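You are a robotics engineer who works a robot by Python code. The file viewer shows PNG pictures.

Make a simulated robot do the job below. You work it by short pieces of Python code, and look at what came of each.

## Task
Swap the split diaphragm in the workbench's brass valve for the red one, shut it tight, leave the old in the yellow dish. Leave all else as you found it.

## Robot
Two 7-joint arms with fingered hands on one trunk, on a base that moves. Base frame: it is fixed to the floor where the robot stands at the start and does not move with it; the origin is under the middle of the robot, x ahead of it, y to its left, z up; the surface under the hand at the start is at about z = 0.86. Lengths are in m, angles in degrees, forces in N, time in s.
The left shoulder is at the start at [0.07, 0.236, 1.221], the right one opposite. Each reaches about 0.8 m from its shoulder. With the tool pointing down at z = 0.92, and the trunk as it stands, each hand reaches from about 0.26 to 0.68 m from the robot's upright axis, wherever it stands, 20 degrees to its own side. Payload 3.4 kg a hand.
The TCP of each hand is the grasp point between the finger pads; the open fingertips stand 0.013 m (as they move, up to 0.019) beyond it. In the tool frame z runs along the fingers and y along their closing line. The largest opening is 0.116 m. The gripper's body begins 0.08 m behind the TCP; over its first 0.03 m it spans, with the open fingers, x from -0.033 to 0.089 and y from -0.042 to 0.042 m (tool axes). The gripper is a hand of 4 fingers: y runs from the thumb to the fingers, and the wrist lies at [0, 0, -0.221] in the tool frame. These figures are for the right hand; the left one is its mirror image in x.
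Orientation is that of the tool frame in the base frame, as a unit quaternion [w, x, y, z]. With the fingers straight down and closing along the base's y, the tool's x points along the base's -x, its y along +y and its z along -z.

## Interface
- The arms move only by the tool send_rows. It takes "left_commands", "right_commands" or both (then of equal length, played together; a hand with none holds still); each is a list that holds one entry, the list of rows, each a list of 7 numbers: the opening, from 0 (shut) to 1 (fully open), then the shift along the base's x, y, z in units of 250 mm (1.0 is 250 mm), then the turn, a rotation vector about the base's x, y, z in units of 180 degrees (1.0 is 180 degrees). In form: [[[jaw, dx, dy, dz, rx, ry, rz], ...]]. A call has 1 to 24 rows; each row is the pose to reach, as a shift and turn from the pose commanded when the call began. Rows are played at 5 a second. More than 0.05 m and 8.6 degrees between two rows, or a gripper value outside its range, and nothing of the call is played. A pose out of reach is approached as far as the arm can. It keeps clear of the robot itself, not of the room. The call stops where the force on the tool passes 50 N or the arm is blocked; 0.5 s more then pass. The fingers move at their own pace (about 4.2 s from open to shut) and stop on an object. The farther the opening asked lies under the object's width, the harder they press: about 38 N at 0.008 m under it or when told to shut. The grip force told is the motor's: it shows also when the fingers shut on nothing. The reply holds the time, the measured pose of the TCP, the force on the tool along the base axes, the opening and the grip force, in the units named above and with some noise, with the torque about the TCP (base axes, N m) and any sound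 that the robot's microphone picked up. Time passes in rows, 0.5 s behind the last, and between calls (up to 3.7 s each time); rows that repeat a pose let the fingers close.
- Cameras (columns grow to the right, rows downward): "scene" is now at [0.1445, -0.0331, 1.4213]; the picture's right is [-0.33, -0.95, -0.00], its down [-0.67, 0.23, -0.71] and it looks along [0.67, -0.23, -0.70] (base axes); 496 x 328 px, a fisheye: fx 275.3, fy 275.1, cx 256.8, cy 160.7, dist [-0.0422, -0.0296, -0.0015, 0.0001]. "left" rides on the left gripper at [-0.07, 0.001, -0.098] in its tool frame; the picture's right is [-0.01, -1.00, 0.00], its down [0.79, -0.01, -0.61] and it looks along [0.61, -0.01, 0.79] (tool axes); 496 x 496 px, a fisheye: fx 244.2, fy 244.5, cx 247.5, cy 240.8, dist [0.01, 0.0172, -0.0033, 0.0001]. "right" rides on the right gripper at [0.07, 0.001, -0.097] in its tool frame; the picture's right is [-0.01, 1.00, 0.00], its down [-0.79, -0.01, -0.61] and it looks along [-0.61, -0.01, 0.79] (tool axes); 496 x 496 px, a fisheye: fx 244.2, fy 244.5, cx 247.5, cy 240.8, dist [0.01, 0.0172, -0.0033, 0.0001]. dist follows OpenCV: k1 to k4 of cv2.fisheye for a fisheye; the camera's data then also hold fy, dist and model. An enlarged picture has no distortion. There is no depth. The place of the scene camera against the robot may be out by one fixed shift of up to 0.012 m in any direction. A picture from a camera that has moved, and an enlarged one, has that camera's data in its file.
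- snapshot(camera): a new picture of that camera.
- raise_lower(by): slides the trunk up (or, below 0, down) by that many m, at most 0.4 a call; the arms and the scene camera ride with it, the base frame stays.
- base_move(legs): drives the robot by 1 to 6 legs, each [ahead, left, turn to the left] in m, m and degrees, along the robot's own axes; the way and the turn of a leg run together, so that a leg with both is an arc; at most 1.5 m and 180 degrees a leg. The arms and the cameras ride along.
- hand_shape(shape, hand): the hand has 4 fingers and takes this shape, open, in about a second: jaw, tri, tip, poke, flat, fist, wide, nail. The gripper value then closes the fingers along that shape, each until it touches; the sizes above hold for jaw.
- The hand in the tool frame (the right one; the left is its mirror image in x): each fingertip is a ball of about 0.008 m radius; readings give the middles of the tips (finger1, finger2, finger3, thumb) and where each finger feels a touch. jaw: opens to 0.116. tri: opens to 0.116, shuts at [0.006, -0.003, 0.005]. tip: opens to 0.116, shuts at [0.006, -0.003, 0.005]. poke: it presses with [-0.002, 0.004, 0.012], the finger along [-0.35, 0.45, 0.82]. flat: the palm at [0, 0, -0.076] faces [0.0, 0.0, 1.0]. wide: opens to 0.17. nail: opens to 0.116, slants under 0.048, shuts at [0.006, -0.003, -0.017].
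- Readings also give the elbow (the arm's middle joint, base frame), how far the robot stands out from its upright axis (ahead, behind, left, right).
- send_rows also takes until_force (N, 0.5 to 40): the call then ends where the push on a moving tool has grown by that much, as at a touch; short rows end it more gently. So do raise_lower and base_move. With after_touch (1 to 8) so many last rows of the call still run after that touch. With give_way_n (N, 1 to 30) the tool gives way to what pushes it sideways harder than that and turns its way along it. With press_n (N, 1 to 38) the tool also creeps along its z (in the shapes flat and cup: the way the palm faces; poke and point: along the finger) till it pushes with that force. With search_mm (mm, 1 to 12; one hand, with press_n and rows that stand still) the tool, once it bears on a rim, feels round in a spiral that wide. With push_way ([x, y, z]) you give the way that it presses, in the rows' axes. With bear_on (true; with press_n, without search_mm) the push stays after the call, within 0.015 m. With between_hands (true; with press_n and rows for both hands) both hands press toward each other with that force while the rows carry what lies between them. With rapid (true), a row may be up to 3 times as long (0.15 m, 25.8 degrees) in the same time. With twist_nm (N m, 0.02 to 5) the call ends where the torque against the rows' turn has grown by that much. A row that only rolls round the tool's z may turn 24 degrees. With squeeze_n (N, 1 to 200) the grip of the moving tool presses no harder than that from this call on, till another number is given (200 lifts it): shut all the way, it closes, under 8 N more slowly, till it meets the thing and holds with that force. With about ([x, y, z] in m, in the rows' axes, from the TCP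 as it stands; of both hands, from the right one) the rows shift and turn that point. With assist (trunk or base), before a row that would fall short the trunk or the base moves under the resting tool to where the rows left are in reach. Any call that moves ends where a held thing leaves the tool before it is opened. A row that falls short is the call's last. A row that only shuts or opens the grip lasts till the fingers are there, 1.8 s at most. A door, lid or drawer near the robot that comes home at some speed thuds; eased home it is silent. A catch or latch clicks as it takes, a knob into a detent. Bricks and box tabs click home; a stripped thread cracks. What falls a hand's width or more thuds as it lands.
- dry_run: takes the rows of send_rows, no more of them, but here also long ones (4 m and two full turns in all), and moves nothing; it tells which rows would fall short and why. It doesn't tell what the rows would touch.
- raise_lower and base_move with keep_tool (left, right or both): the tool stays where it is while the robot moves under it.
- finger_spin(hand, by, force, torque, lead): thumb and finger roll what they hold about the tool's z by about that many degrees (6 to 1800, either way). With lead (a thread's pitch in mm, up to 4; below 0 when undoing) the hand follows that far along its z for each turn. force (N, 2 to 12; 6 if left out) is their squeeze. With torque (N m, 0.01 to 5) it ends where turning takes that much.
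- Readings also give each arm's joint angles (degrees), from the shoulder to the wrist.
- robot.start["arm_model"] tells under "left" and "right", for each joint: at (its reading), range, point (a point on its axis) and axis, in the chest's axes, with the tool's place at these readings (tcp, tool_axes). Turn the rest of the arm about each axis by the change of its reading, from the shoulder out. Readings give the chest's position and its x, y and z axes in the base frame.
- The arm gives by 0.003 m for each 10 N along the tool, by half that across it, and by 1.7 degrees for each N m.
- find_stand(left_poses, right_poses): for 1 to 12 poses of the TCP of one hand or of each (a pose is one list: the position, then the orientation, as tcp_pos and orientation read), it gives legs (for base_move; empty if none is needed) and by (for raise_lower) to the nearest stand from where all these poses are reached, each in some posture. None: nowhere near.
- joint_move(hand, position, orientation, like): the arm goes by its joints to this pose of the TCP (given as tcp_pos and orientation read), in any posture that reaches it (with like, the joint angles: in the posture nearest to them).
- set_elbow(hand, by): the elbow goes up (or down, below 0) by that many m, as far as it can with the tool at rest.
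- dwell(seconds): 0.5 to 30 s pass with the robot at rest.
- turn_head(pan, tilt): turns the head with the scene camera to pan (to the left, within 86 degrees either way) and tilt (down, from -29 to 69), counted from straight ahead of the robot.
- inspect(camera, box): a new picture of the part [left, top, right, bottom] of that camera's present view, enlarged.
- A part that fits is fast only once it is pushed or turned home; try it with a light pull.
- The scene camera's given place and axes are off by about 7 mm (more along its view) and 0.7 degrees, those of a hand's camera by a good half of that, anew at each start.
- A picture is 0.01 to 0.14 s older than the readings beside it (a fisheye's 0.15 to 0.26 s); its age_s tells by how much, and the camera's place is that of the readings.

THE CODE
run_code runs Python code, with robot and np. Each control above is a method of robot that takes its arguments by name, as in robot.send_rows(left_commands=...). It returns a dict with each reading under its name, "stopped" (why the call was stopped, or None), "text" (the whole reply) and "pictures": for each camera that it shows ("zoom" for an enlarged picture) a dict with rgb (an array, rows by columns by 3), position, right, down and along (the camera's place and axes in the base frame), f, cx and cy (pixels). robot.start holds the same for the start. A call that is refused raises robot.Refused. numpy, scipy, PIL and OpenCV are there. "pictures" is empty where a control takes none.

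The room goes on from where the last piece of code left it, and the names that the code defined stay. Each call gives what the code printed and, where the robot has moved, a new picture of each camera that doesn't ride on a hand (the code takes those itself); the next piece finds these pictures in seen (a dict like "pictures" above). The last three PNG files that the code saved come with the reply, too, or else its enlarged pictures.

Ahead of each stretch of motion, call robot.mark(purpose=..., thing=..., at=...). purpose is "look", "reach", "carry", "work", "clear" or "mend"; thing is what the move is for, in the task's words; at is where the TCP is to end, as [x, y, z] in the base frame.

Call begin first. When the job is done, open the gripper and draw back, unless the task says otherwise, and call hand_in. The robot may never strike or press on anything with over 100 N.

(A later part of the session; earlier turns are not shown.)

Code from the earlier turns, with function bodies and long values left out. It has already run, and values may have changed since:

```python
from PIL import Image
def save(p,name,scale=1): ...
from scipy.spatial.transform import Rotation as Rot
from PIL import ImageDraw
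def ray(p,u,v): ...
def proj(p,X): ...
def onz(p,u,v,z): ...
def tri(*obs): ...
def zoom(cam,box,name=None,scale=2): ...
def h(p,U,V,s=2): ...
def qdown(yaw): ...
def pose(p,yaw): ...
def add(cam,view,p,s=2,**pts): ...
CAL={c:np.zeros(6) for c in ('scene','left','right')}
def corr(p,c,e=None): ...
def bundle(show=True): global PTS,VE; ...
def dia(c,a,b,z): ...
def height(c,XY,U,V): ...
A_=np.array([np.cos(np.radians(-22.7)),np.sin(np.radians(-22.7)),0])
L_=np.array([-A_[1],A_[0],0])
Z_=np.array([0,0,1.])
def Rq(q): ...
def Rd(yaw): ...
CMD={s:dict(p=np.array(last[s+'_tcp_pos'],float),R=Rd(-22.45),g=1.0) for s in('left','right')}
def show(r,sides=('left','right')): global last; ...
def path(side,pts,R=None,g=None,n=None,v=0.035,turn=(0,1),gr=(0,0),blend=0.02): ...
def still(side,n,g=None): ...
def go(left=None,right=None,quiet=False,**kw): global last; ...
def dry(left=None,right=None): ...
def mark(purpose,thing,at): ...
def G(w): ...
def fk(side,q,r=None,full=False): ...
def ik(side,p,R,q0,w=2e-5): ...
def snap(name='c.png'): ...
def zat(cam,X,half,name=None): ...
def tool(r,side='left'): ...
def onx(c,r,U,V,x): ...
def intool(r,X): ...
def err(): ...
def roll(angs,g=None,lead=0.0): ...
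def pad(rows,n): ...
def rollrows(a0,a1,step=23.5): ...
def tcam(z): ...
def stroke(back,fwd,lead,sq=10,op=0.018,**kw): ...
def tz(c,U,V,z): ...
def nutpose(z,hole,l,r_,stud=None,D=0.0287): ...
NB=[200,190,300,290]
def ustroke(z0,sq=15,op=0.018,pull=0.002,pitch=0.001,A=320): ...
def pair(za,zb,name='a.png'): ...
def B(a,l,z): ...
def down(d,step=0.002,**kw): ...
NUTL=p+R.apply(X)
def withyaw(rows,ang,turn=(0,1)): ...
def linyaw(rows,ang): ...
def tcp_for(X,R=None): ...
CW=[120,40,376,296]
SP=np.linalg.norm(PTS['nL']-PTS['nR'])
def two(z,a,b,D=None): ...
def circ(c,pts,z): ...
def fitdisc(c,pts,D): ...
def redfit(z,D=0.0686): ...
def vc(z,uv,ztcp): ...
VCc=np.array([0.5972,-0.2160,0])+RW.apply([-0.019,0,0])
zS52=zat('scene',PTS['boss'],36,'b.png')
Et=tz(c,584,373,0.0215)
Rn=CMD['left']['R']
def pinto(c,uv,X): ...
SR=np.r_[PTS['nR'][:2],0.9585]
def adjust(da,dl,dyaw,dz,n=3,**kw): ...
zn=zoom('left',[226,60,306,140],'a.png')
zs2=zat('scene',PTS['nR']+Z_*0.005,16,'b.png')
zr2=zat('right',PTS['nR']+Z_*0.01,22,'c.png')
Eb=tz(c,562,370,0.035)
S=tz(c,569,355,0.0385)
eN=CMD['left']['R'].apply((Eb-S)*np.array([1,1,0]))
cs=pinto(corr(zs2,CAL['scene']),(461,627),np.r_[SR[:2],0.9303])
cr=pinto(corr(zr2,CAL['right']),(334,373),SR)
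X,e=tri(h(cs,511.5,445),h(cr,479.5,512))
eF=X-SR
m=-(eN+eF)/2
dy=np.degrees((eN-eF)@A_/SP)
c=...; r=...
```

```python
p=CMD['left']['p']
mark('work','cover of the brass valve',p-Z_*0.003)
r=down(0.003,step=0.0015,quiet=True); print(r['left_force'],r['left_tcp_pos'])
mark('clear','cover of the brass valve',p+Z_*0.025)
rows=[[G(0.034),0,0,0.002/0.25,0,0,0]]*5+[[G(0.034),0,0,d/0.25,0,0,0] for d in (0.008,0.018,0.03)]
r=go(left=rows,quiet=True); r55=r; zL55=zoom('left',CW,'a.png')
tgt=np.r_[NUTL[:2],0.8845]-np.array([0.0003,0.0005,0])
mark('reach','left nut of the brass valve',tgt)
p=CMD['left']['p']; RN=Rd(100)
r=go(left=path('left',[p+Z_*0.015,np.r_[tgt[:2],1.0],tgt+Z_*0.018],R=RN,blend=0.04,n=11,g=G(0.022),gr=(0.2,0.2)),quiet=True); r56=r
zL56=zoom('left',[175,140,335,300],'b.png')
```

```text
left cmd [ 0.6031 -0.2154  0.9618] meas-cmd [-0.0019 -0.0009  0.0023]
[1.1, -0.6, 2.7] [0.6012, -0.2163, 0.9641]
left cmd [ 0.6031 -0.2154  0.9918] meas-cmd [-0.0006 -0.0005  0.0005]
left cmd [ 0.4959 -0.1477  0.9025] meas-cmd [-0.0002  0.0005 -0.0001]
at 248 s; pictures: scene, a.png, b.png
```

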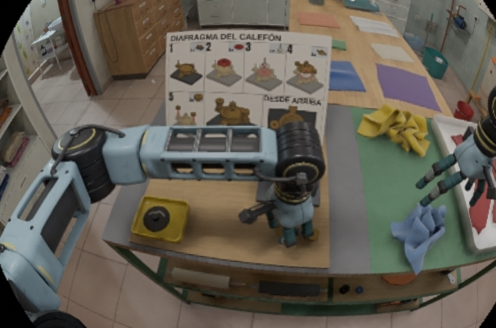

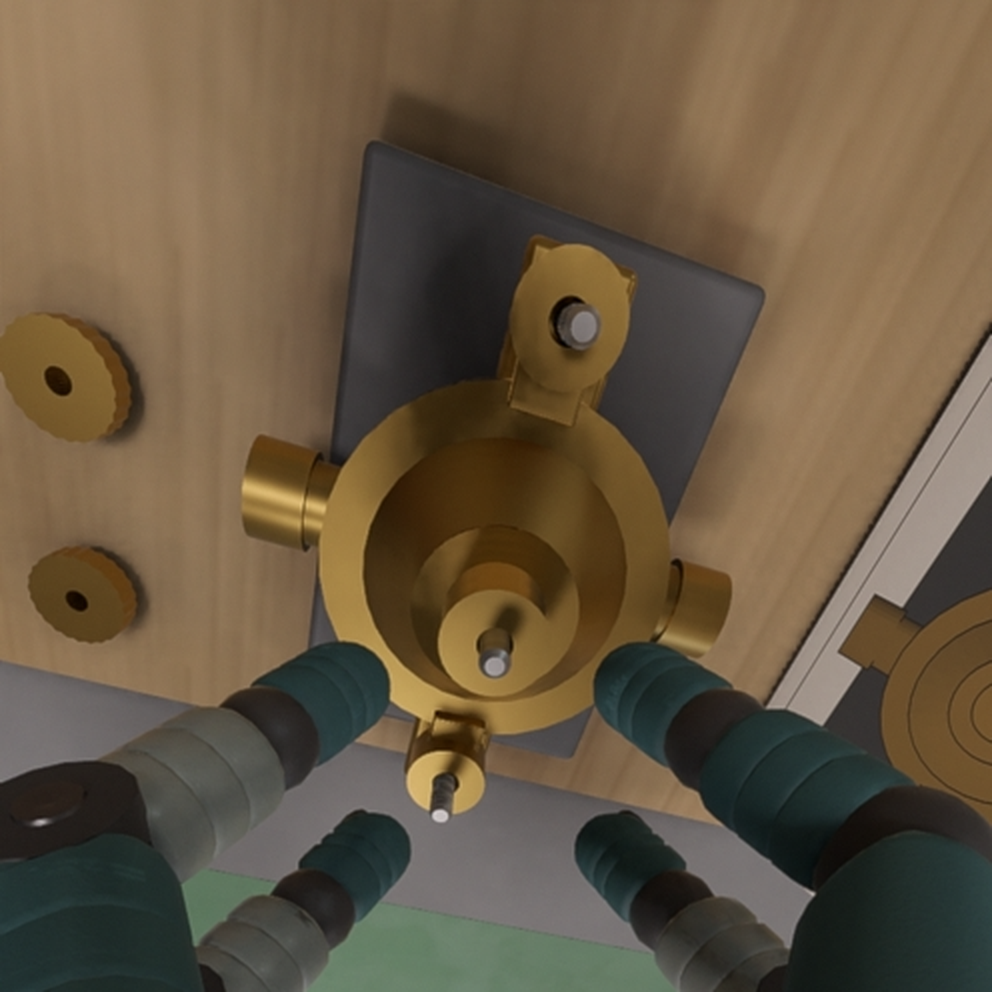

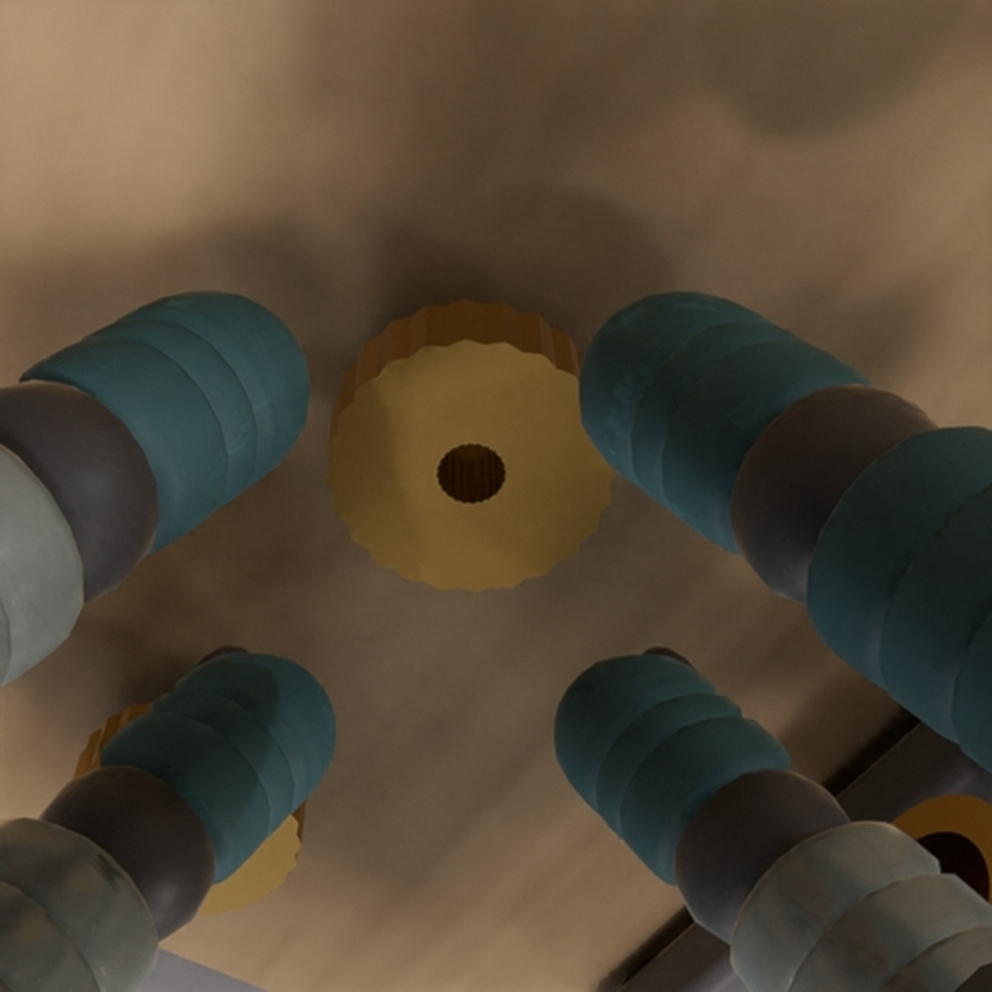

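```python
X,_=nutpose(zL56,(471,473),(327,468),(617,470)); X2=tz(tcam(zL56),471,473,0.9024-0.887); print(X,X2)
Xm=(X+X2)/2; sh=RN.apply(np.r_[Xm[:2]-np.array([0,0.0002]),0]); dz=-(Xm[2]+0.0028); print(sh,dz)
t=CMD['left']['p']+sh+Z_*dz
r=go(left=path('left',[t+Z_*0.012,t],n=6,blend=0.004,g=G(0.018)),until_force=2.5,quiet=True)
r=go(left=still('left',3,0),squeeze_n=9); r57=r; zL57=zoom('left',NB,'a.png')
```

```text
[-0.0008 -0.0029  0.0195] [-0.0032 -0.0028  0.0154]
[0.0026 0.0025 0.    ] -0.02022641240741688
left cmd [ 0.4985 -0.1452  0.8823] meas-cmd [-0.0016 -0.0003 -0.0003]
clock: 250.8
left_tcp_pos: [0.4967, -0.1451, 0.8815]
left_orientation: [0.0, 0.765, -0.644, -0.003]
left_force: [-0.2, -0.5, 0.1]
left_mean force: [0.23, -0.06, 1.54]
left_moment: [0.02, -0.02, 0.02]
left_opening: 0.0002
left_finger_force: 9.0
left_fingertips: [[-0.0181, 0.0084, 0.0045], [0.0194, 0.0064, 0.0039], [0.0194, -0.0055, 0.0042], [-0.0187, -0.0035, 0.0037]]
left_touch: [-, [0.0164, 0.0018, 0.0043], -, -]
left_joint angles: [72.1, 15.8, -91.9, 97.3, -107.9, 85.7, 114.6]
left joints allow a turn about the tool's z of: [290.0, -60.0]
trunk travel left (down, up): [-0.728, 0.212]
STOPPED: None
left cmd [ 0.4985 -0.1452  0.8823] meas-cmd [-0.0018  0.0001 -0.0008]
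at 251 s; pictures: scene, a.png
```

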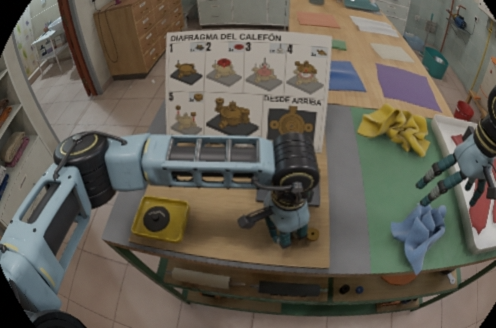

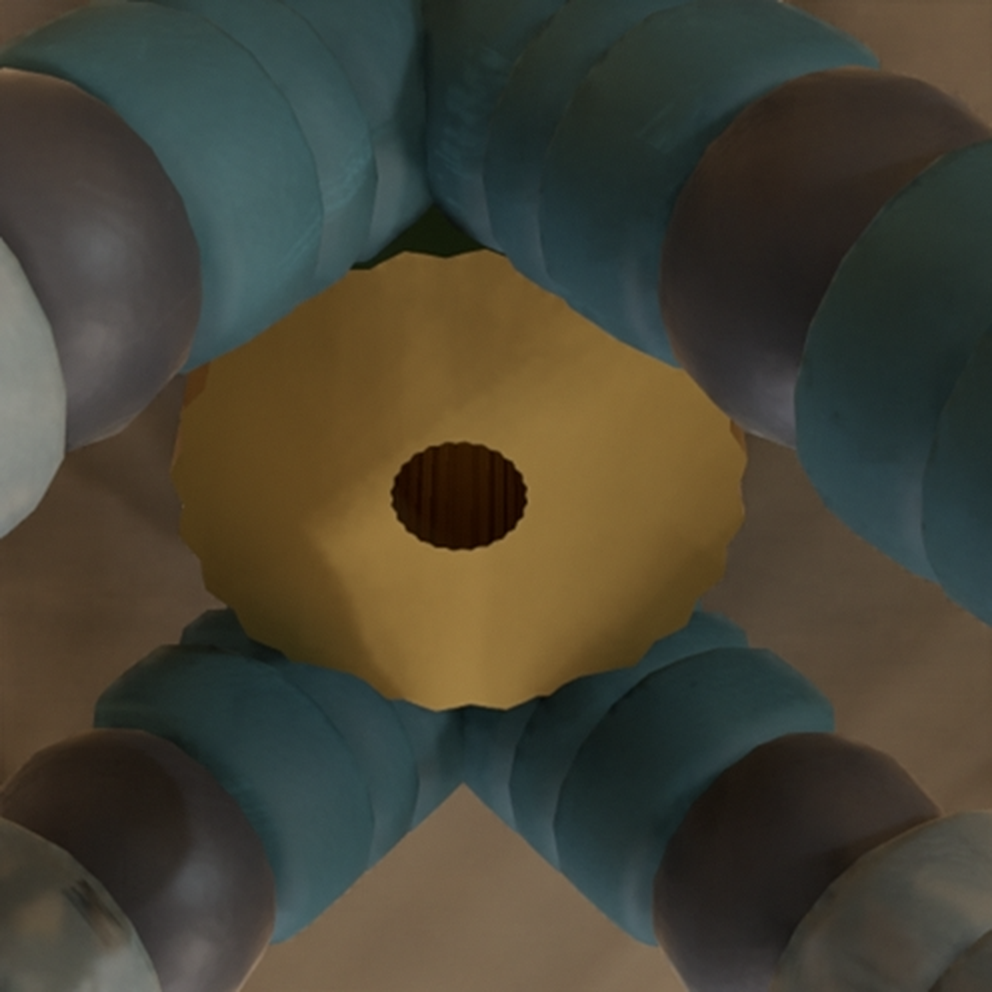

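```python
X,_=nutpose(zL57,(459,496),(171,485),(747,488)); print(X)
R167=Rd(166); SLc=VCc+L_*SP/2
t=SLc-R167.apply([0.0,X[1],0]); t[2]=0.977; print(SLc,t)
mark('carry','left nut of the brass valve',np.r_[t[:2],0.96])
p=CMD['left']['p']
r=go(left=path('left',[np.r_[p[:2],1.005],np.r_[t[:2],1.005],t],R=R167,blend=0.04,n=15,turn=(0.1,0.92))); r58=r
zL58=zoom('left',[60,40,436,416],'a.png'); zS58=zat('scene',PTS['nL'],24,'b.png'); zR58=zat('right',PTS['nL'],22,'c.png'); zL58n=zoom('left',NB)
```

```text
[ 0.0001  0.0002 -0.0048]
[ 0.6248 -0.15    0.    ] [ 0.6248 -0.1498  0.977 ]
clock: 254.2
left_tcp_pos: [0.6236, -0.15, 0.9775]
left_orientation: [-0.001, 0.992, -0.124, 0.0]
left_force: [-0.5, 0.4, -0.5]
left_moment: [0.03, 0.05, -0.02]
left_opening: 0.0002
left_finger_force: 9.1
left_fingertips: [[-0.0181, 0.0084, 0.0045], [0.0194, 0.0064, 0.0039], [0.0194, -0.0055, 0.0042], [-0.0187, -0.0035, 0.0037]]
left_touch: [-, [0.0163, 0.0018, 0.004], -, -]
left_joint angles: [79.9, 15.3, -79.7, 77.3, -101.4, 95.2, 158.7]
left joints allow a turn about the tool's z of: [330.0, -10.0]
trunk travel left (down, up): [-0.728, 0.212]
STOPPED: None
left cmd [ 0.6248 -0.1498  0.977 ] meas-cmd [-0.0012 -0.0002  0.0005]
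at 254 s; pictures: scene, a.png, b.png, c.png
```

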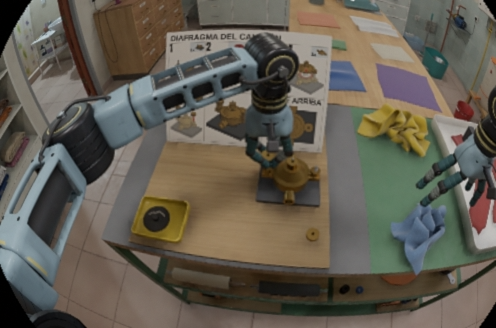

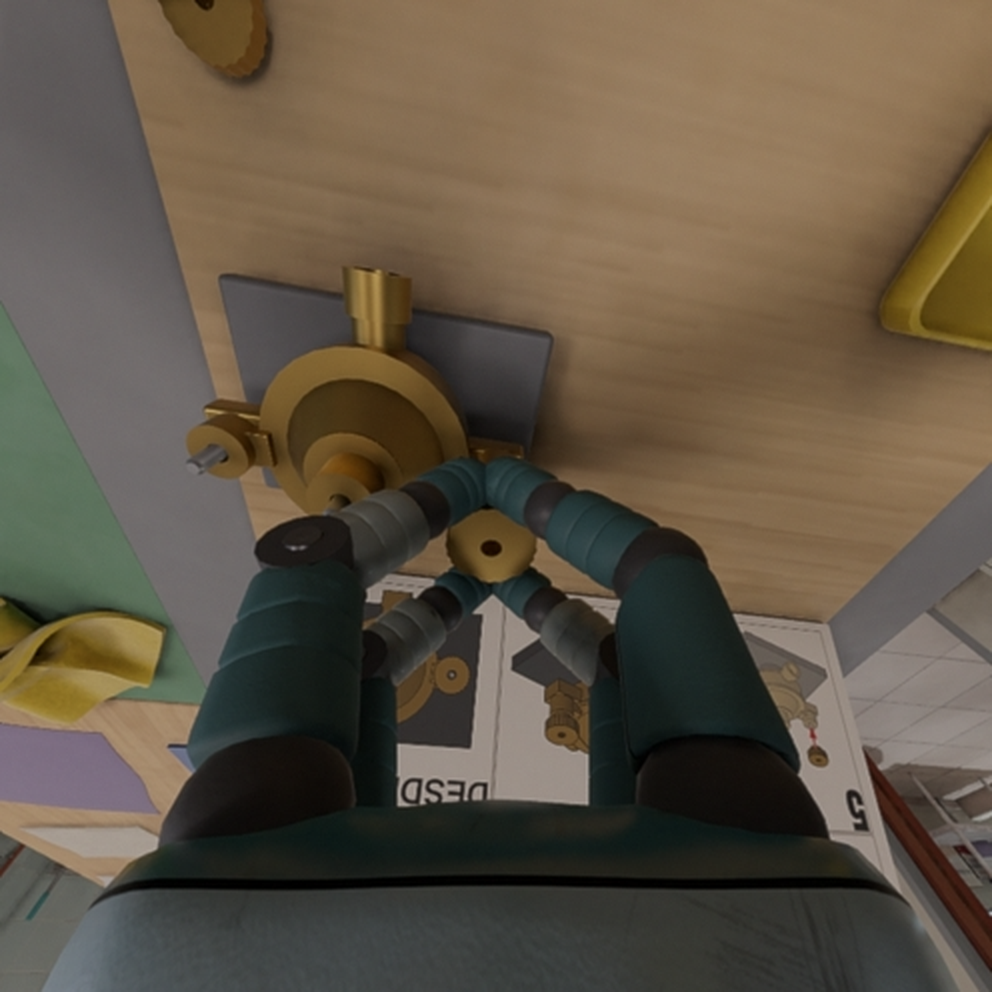

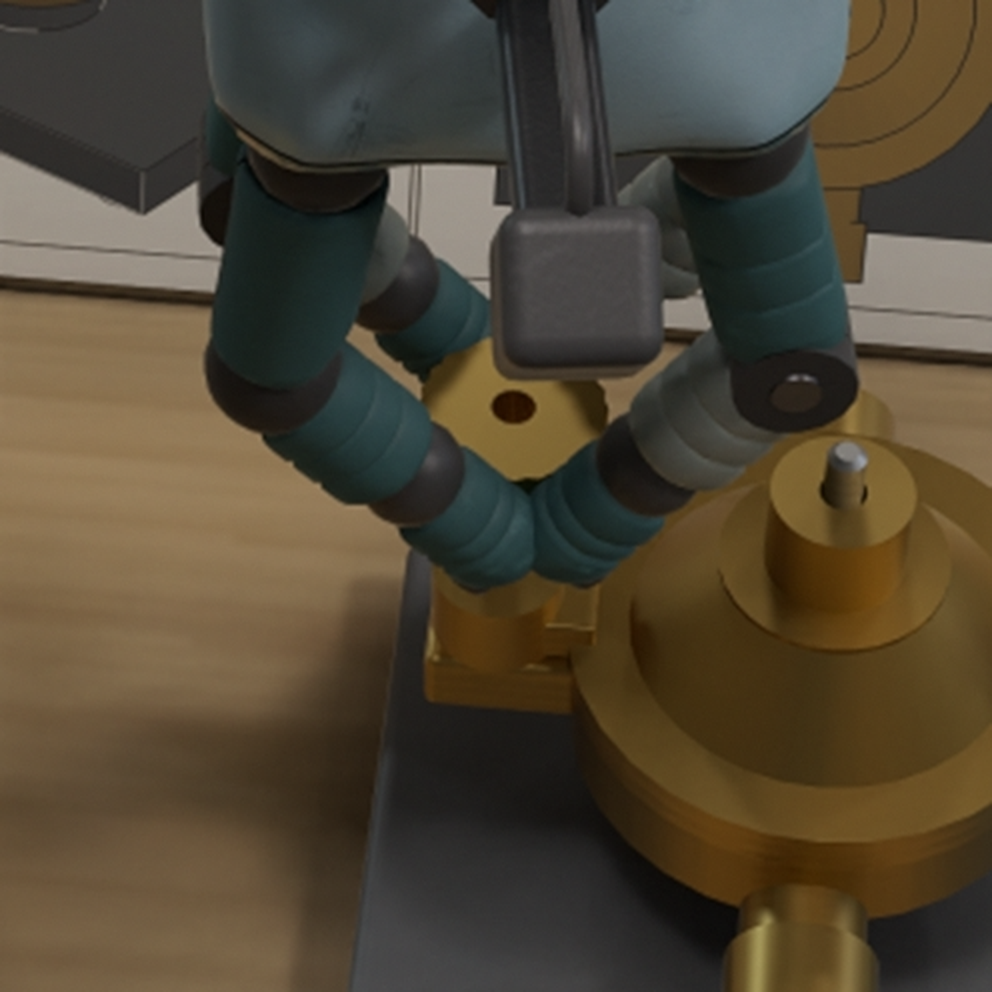

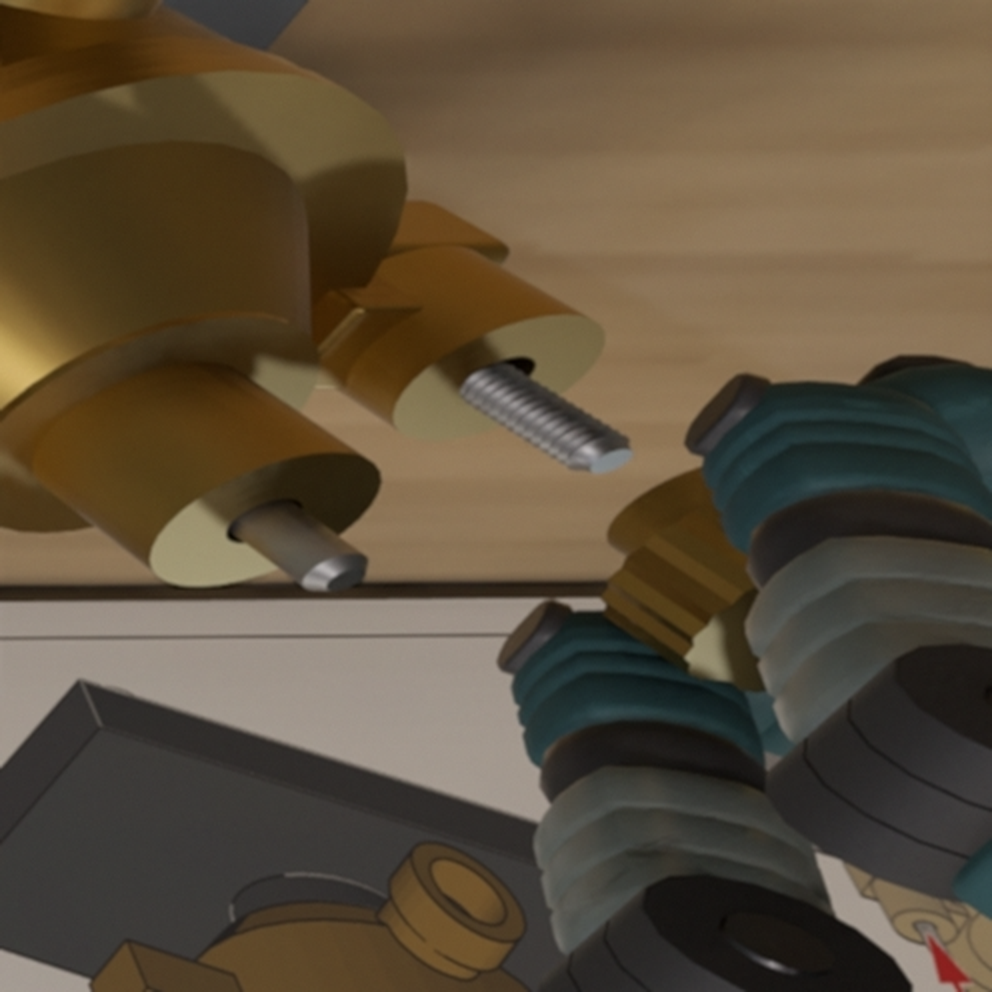

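```python
zf=zoom('left',[95,105,295,235],'a.png'); save(zL58n,'b.png')
cs=pinto(corr(zS58,CAL['scene']),(499,494),np.r_[PTS['nL'][:2],0.9599])
for z in (0.981,0.982,0.983): X=onz(*h(cs,514,406.5),z)-PTS['nL']; print(z,X@A_,X@L_)
cr=pinto(corr(zR58,CAL['right']),(610,461),np.r_[PTS['nL'][:2],0.958])
im=Image.fromarray(zR58['rgb']).resize((992,992),Image.LANCZOS); dr=ImageDraw.Draw(im)
th=np.linspace(0,2*np.pi,60)
for rad,z in ((0.0143,0.982),(0.0143,0.972),(0.008,0.966),(0.003,0.958),(0.003,0.944)):
    P=np.c_[PTS['nL'][0]+rad*np.cos(th),PTS['nL'][1]+rad*np.sin(th),np.full(60,z)]; dr.line([tuple(q) for q in proj(cr,P)*2+.5],fill=(255,0,0))
im.save('c.png')
```

```text
0.981 0.00010585634307471295 -0.001920750355852554
0.982 -0.0007502237253245841 -0.0019769023074274355
0.983 -0.0016063037937237678 -0.0020330542590022995
at 254 s; pictures: a.png, b.png, c.png
```

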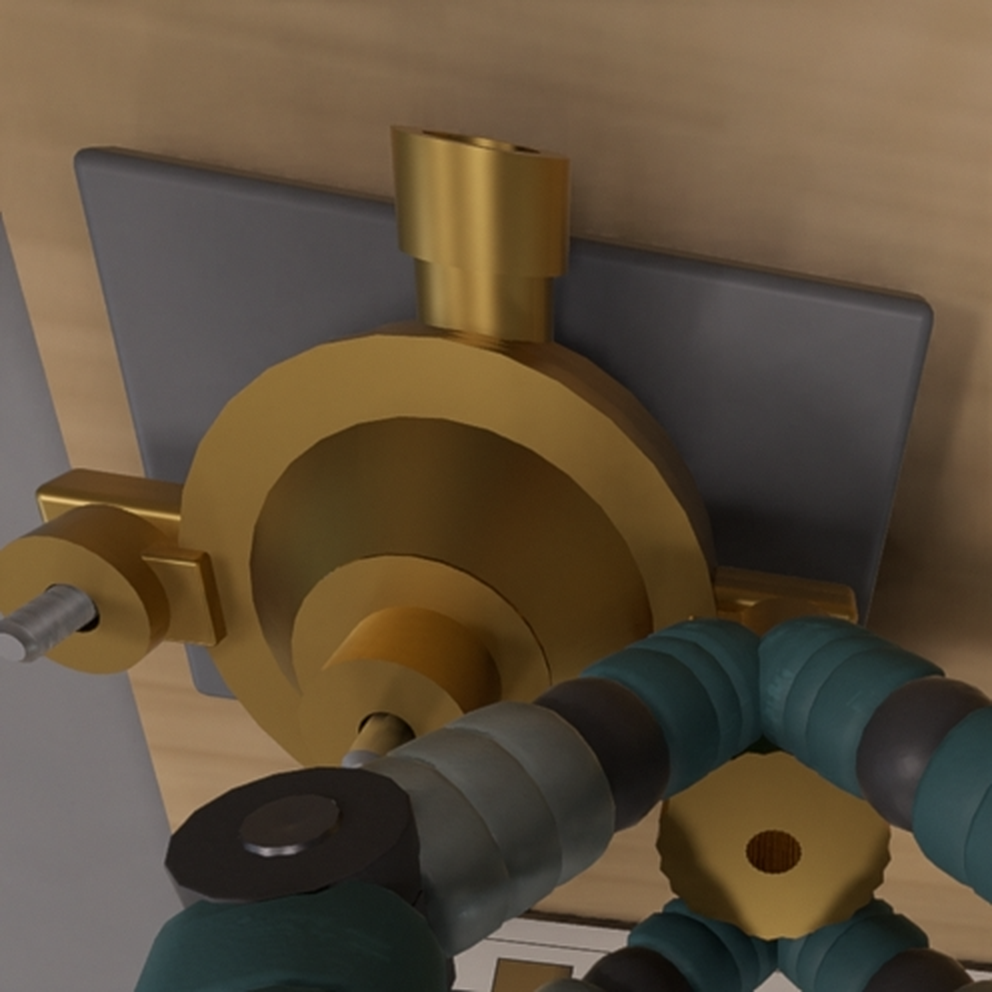

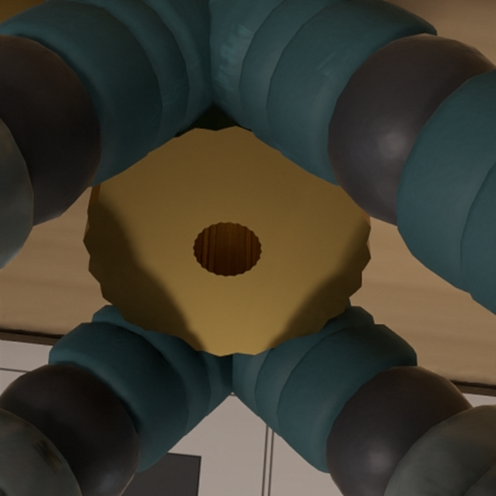

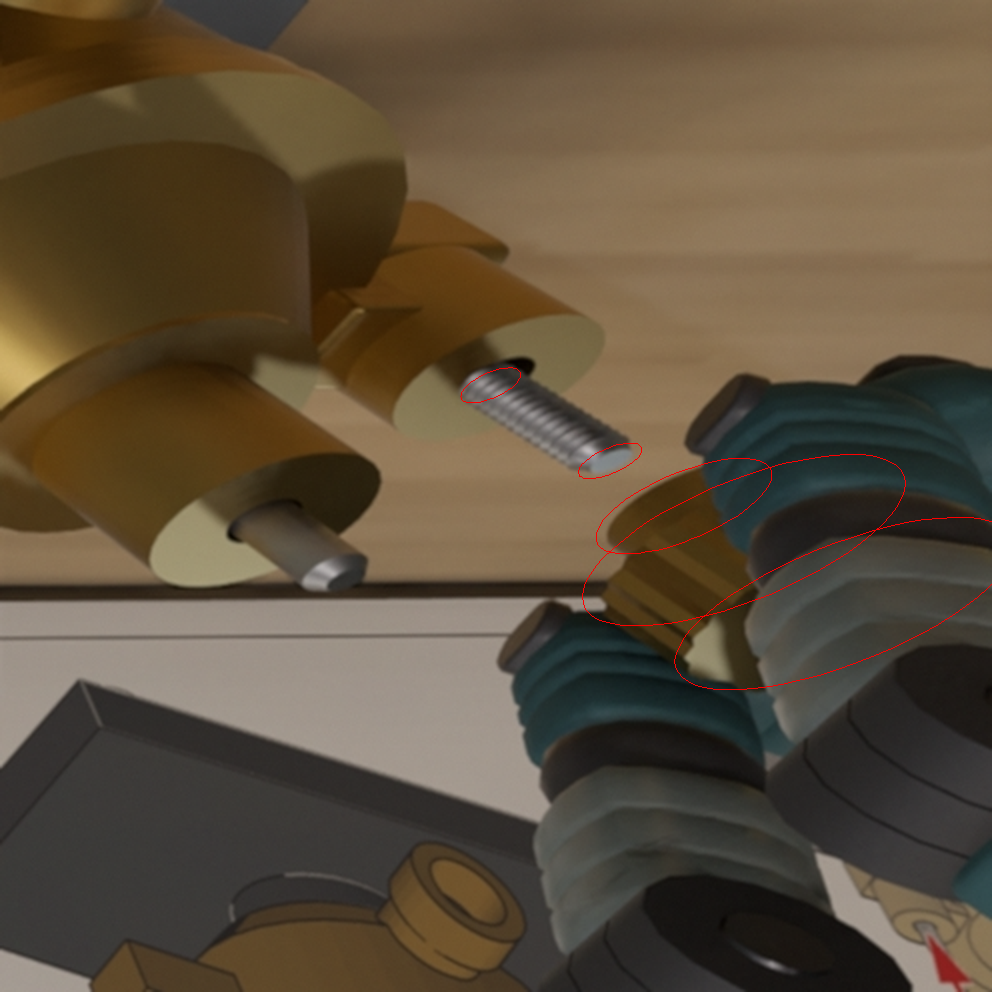

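```python
q=proj(cr,np.r_[PTS['nL'][:2],0.982])[0]*2+.5
X,e=tri(h(cs,514,406.5),h(cr,q[0]+12,q[1]+0)); d=X-PTS['nL']; print('stereo',d@A_,d@L_,X[2],e)
c=tcam(zf); a,b=tz(c,110,149,0.1),tz(c,900,290,0.1); u=(b-a)/np.linalg.norm(b-a); print('L dir in tool',u, R167.inv().apply(L_))
N,_=nutpose(zL58n,(455,497),(167,485),(743,488)); print(N)
for zz in (0.019,0.020,0.021,0.022):
    S=tz(c,11,646,zz)+u*SP; d=R167.apply(N-S); print(zz,S,d@A_,d@L_)
print('flange',fitdisc(c,[(181,540),(230,395),(420,334),(560,375),(680,500),(714,600),(230,690)],0.0822))
print('ref flange',fitdisc(tcam(zL55),[(319,550),(670,555),(380,420),(630,435),(540,730)],0.0822),two(zL55,(582,326),(439.5,814.5)))
```

```text
stereo -0.0018467519094651217 -0.002068221206593844 0.9834960185465685 [0.0001, 0.0001]
L dir in tool [ 0.1385 -0.9904  0.    ] [ 0.1513 -0.9885  0.    ]
[ 0.0001  0.0004 -0.0048]
0.019 [ 0.0001 -0.0032  0.019 ] 0.0006384487122154507 -0.0035911240929578088
0.02 [ 0.0005 -0.0024  0.02  ] 3.33153895863758e-05 -0.0028240984499779995
0.021 [ 0.001  -0.0015  0.021 ] -0.0005718179330427058 -0.0020570728069981914
0.022 [ 0.0015 -0.0007  0.022 ] -0.0011769512556717807 -0.0012900471640183823
flange [-0.0068  0.0506  0.0446]
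ref flange [-0.0184 -0.0007  0.0543] (array([-0.0176, -0.0005,  0.0325]), np.float64(14.79085680020181))
at 254 s; pictures: none, as the robot has not moved
```

```python
p=CMD['left']['p']; sh=A_*0.0014+L_*0.0017
r=go(left=path('left',[p+sh-Z_*0.002,p+sh-Z_*0.022],n=12,blend=0.001),until_force=3); r59=r
zL59=zoom('left',NB,'a.png',1); zS59=zat('scene',PTS['nL'],24,'b.png'); zR59=zat('right',PTS['nL'],22,'c.png')
```

```text
clock: 256.9
left_tcp_pos: [0.6255, -0.1475, 0.9598]
left_orientation: [-0.001, 0.992, -0.125, 0.0]
left_force: [-0.3, 0.2, 0.2]
left_moment: [0.02, 0.01, -0.02]
left_opening: 0.0002
left_finger_force: 9.1
left_fingertips: [[-0.0181, 0.0084, 0.0045], [0.0194, 0.0064, 0.0039], [0.0194, -0.0055, 0.0042], [-0.0193, -0.0039, 0.0036]]
left_joint angles: [78.4, 15.4, -80.6, 76.7, -102.5, 93.4, 158.1]
left joints allow a turn about the tool's z of: [330.0, -10.0]
trunk travel left (down, up): [-0.728, 0.212]
stopped in row 11 (left hand): the force on the tool changed by as much as was asked; the commanded pose now lies on the row's line, as far along as the tool got
STOPPED: stopped in row 11 (left hand): the force on the tool changed by as much as was asked; the commanded pose now lies on the row's line, as far along as the tool got
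left cmd [ 0.6255 -0.1475  0.9598] meas-cmd [0. 0. 0.]
at 257 s; pictures: scene, a.png, b.png, c.png
```

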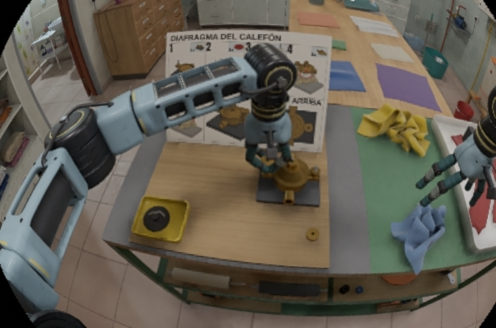

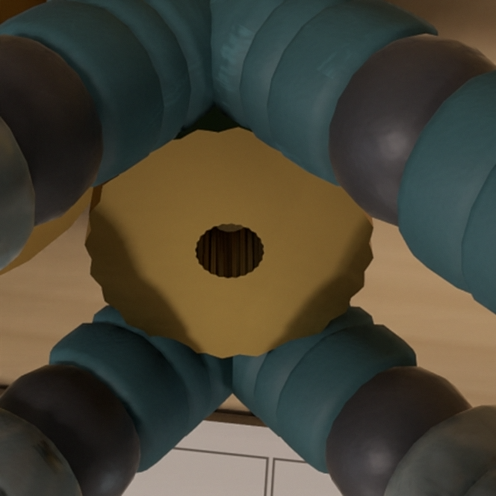

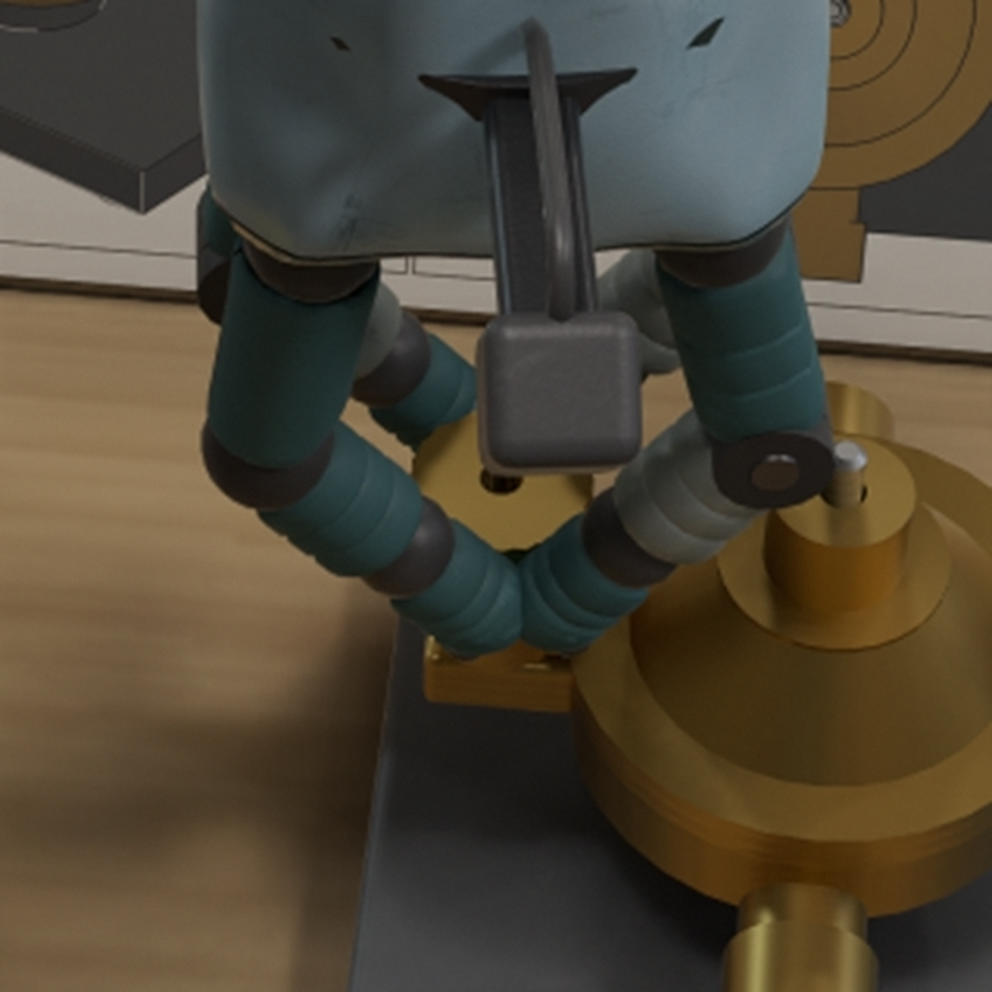

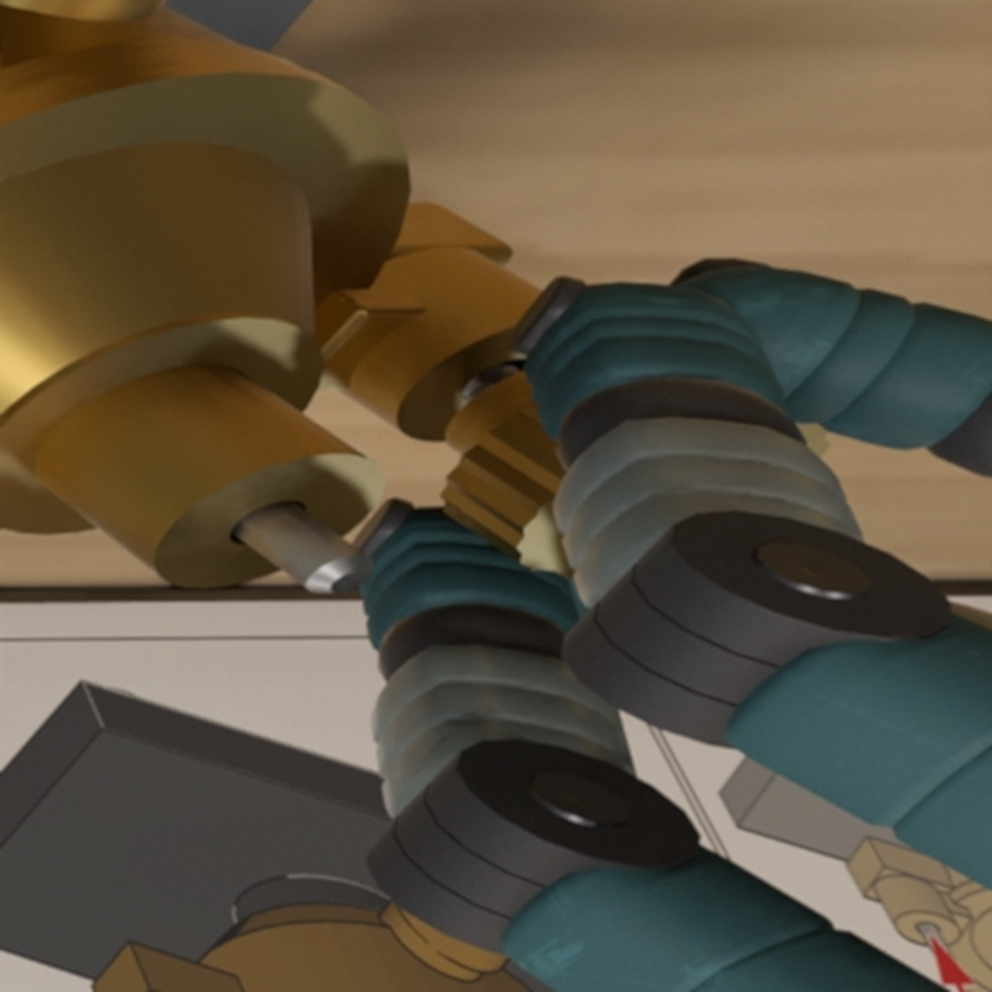

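```python
mark('work','left nut of the brass valve',np.r_[PTS['nL'][:2],0.958])
rows=roll([-4,-12]+list(np.linspace(-12,-310,14)[1:])+[-320],lead=0.001)
for i,w in enumerate(rows): w[3]-=0.0012/0.25; w[2]-=min(1,(i+1)/8)*0.0007/0.25
r=go(left=rows,twist_nm=0.15); r60=r
zb=zoom('left',NB); pair(zL59,zb)
```

```text
clock: 260.7
left_tcp_pos: [0.6247, -0.1487, 0.9593]
left_orientation: [0.002, 0.975, 0.222, 0.0]
left_force: [-0.3, -0.2, 2.9]
left_moment: [-0.04, 0.02, 0.01]
left_opening: 0.0002
left_finger_force: 9.3
left_fingertips: [[-0.0181, 0.0084, 0.0045], [0.0196, 0.0025, 0.0035], [0.0197, -0.0033, 0.003], [-0.0191, -0.0032, 0.0048]]
left_touch: [-, [0.0131, 0.002, 0.0035], [0.0126, -0.002, 0.0036], -]
left_joint angles: [85.3, 16.1, -90.6, 76.8, -94.1, 86.8, -160.9]
left joints allow a turn about the tool's z of: [10.0, -330.0]
trunk travel left (down, up): [-0.728, 0.212]
STOPPED: None
left cmd [ 0.6255 -0.1482  0.9577] meas-cmd [-0.0008 -0.0005  0.0016]
at 261 s; pictures: scene, a.png
```

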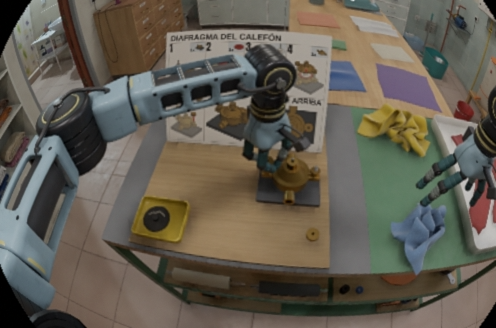

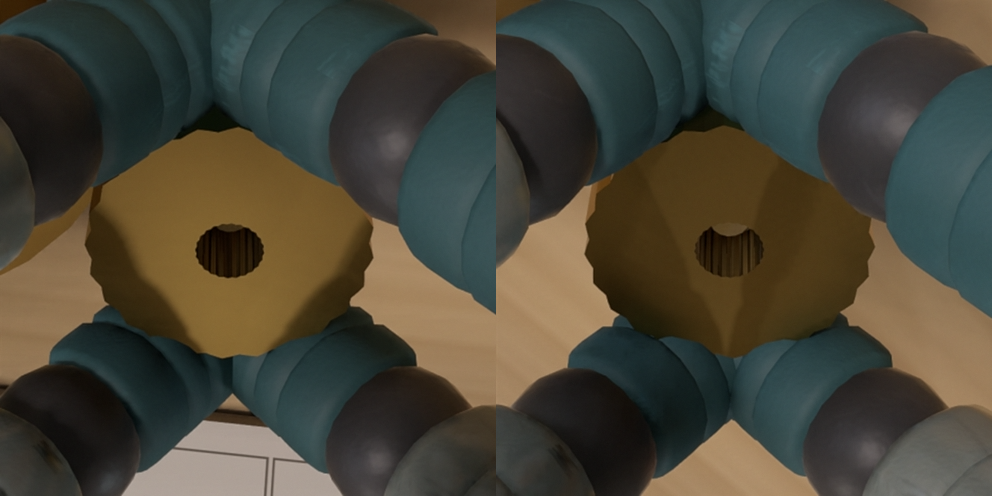

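```python
def windback(z0,A=320,sq=9,op=0.016,dxy=(0,0)):
    dz=z0-CMD['left']['p'][2]
    rows=still('left',1,G(op))+roll(rollrows(0,A),g=G(op))
    for i,w in enumerate(rows[1:]):
        k=min(1,(i+1)/4); w[1:4]=[float(dxy[0]*k/0.25),float(dxy[1]*k/0.25),float(dz*k/0.25)]
    rows+=[[0.0]+rows[-1][1:]]
    r0=go(left=rows,squeeze_n=sq,quiet=True); return r0,zoom('left',NB)
def brief(r): print('F',r['left_force'],'M',r['left_moment'],'tips y',[t[1] for t in r['left_fingertips']],'j7',r['left_joint angles'][6],[l for l in r['text'].split('\n') if not l.startswith(('left','right_','chest','trunk','robot x','stands','head'))])
z0=0.9603; TURN=320; ims=[]
for i in range(3):
    r0,za=windback(z0); brief(r0)
    if r0['stopped']: break
    r=go(left=roll(rollrows(0,-320),lead=0.001),twist_nm=0.12,quiet=True); brief(r); zb=zoom('left',NB); ims.append(np.vstack([za['rgb'],zb['rgb']]))
    z0-=0.00089; TURN+=320
    if r['stopped']: break
Image.fromarray(np.hstack(ims)).save('a.png'); print(TURN)
```

```text
left cmd [ 0.6255 -0.1482  0.9603] meas-cmd [ 0.0004 -0.0008  0.0002]
F [-0.5, -1.7, -1.2] M [0.0, -0.02, 0.05] tips y [0.0063, 0.007, -0.006, -0.0054] j7 158.4 ['clock: 266.2']
left cmd [ 0.6255 -0.1482  0.9594] meas-cmd [-0.0003 -0.0025 -0.0017]
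F [-0.6, -0.3, -0.4] M [-0.02, 0.01, 0.01] tips y [0.0063, 0.007, -0.006, -0.0054] j7 -160.8 ['clock: 269.8']
left cmd [ 0.6255 -0.1482  0.9594] meas-cmd [ 0.0001 -0.0022 -0.0014]
F [-0.6, 0.7, -0.9] M [0.01, 0.0, -0.01] tips y [0.0088, 0.007, -0.006, -0.005] j7 158.0 ['clock: 275.3']
left cmd [ 0.6255 -0.1482  0.9585] meas-cmd [ 0.     -0.0009 -0.0018]
F [0.2, -0.3, -0.2] M [-0.03, 0.05, 0.03] tips y [0.0079, 0.0023, -0.004, -0.0029] j7 -160.6 ['clock: 278.9']
left cmd [ 0.6255 -0.1482  0.9585] meas-cmd [-0.0003 -0.0013 -0.0014]
F [-1.6, -0.4, 0.3] M [-0.02, -0.05, 0.04] tips y [0.007, 0.006, -0.0059, -0.0073] j7 158.4 ['clock: 284.7']
left cmd [ 0.6255 -0.1482  0.9576] meas-cmd [-0.0002 -0.0012 -0.0013]
F [-0.8, -1.4, 0.2] M [0.03, -0.02, 0.01] tips y [0.007, 0.006, -0.0064, -0.0068] j7 -160.8 ['clock: 288.3']
1280
at 288 s; pictures: scene, a.png
```

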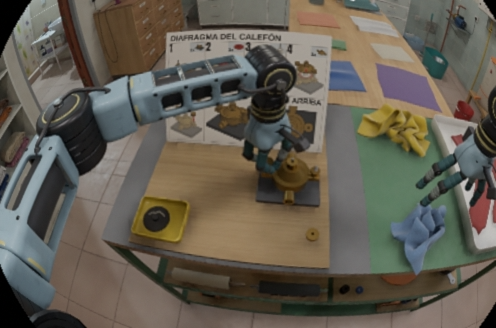

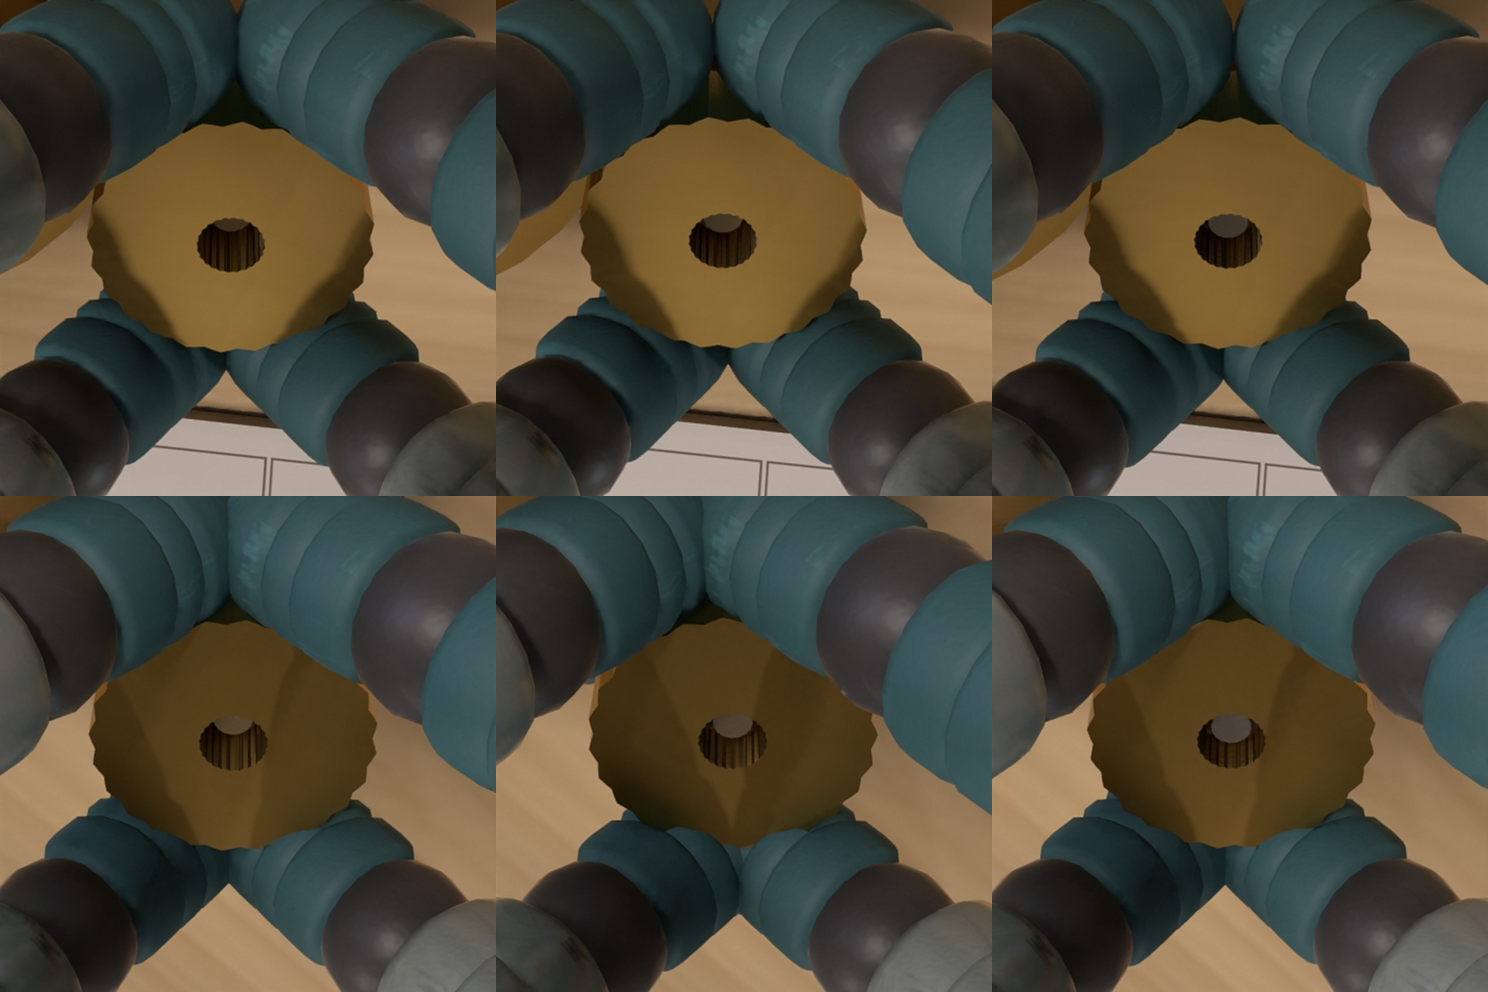

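```python
r0,za=windback(0.9592,sq=11); brief(r0)
angs=[-10,-33,-56,-79,-100,-118]+list(np.linspace(-130,-325,18))
r=go(left=roll(angs,lead=0.001),twist_nm=0.10); r61=r; zb=zoom('left',NB); pair(za,zb)
```

```text
left cmd [ 0.6255 -0.1482  0.9592] meas-cmd [-0.0006 -0.0005 -0.0017]
F [0.1, -0.7, -0.2] M [0.0, -0.01, -0.04] tips y [0.007, 0.0046, -0.0064, -0.0038] j7 158.4 ['clock: 294.0']
clock: 298.9
left_tcp_pos: [0.6265, -0.1489, 0.9576]
left_orientation: [-0.002, 0.833, 0.553, -0.001]
left_force: [-0.2, 0.6, 0.4]
left_moment: [0.0, 0.03, 0.11]
left_opening: 0.0003
left_finger_force: 10.9
left_fingertips: [[-0.0189, 0.0089, 0.0059], [0.0186, -0.0002, 0.0018], [0.0192, -0.0104, 0.0055], [-0.0197, -0.001, 0.0034]]
left_joint angles: [84.9, 15.7, -90.1, 76.1, -94.4, 87.4, -120.0]
left joints allow a turn about the tool's z of: [50.0, -290.0]
trunk travel left (down, up): [-0.728, 0.212]
stopped in row 21 (left hand): the torque grew by the amount asked; the commanded pose is now the measured one
STOPPED: stopped in row 21 (left hand): the torque grew by the amount asked; the commanded pose is now the measured one
left cmd [ 0.6265 -0.1489  0.9576] meas-cmd [0. 0. 0.]
at 299 s; pictures: scene, a.png
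```

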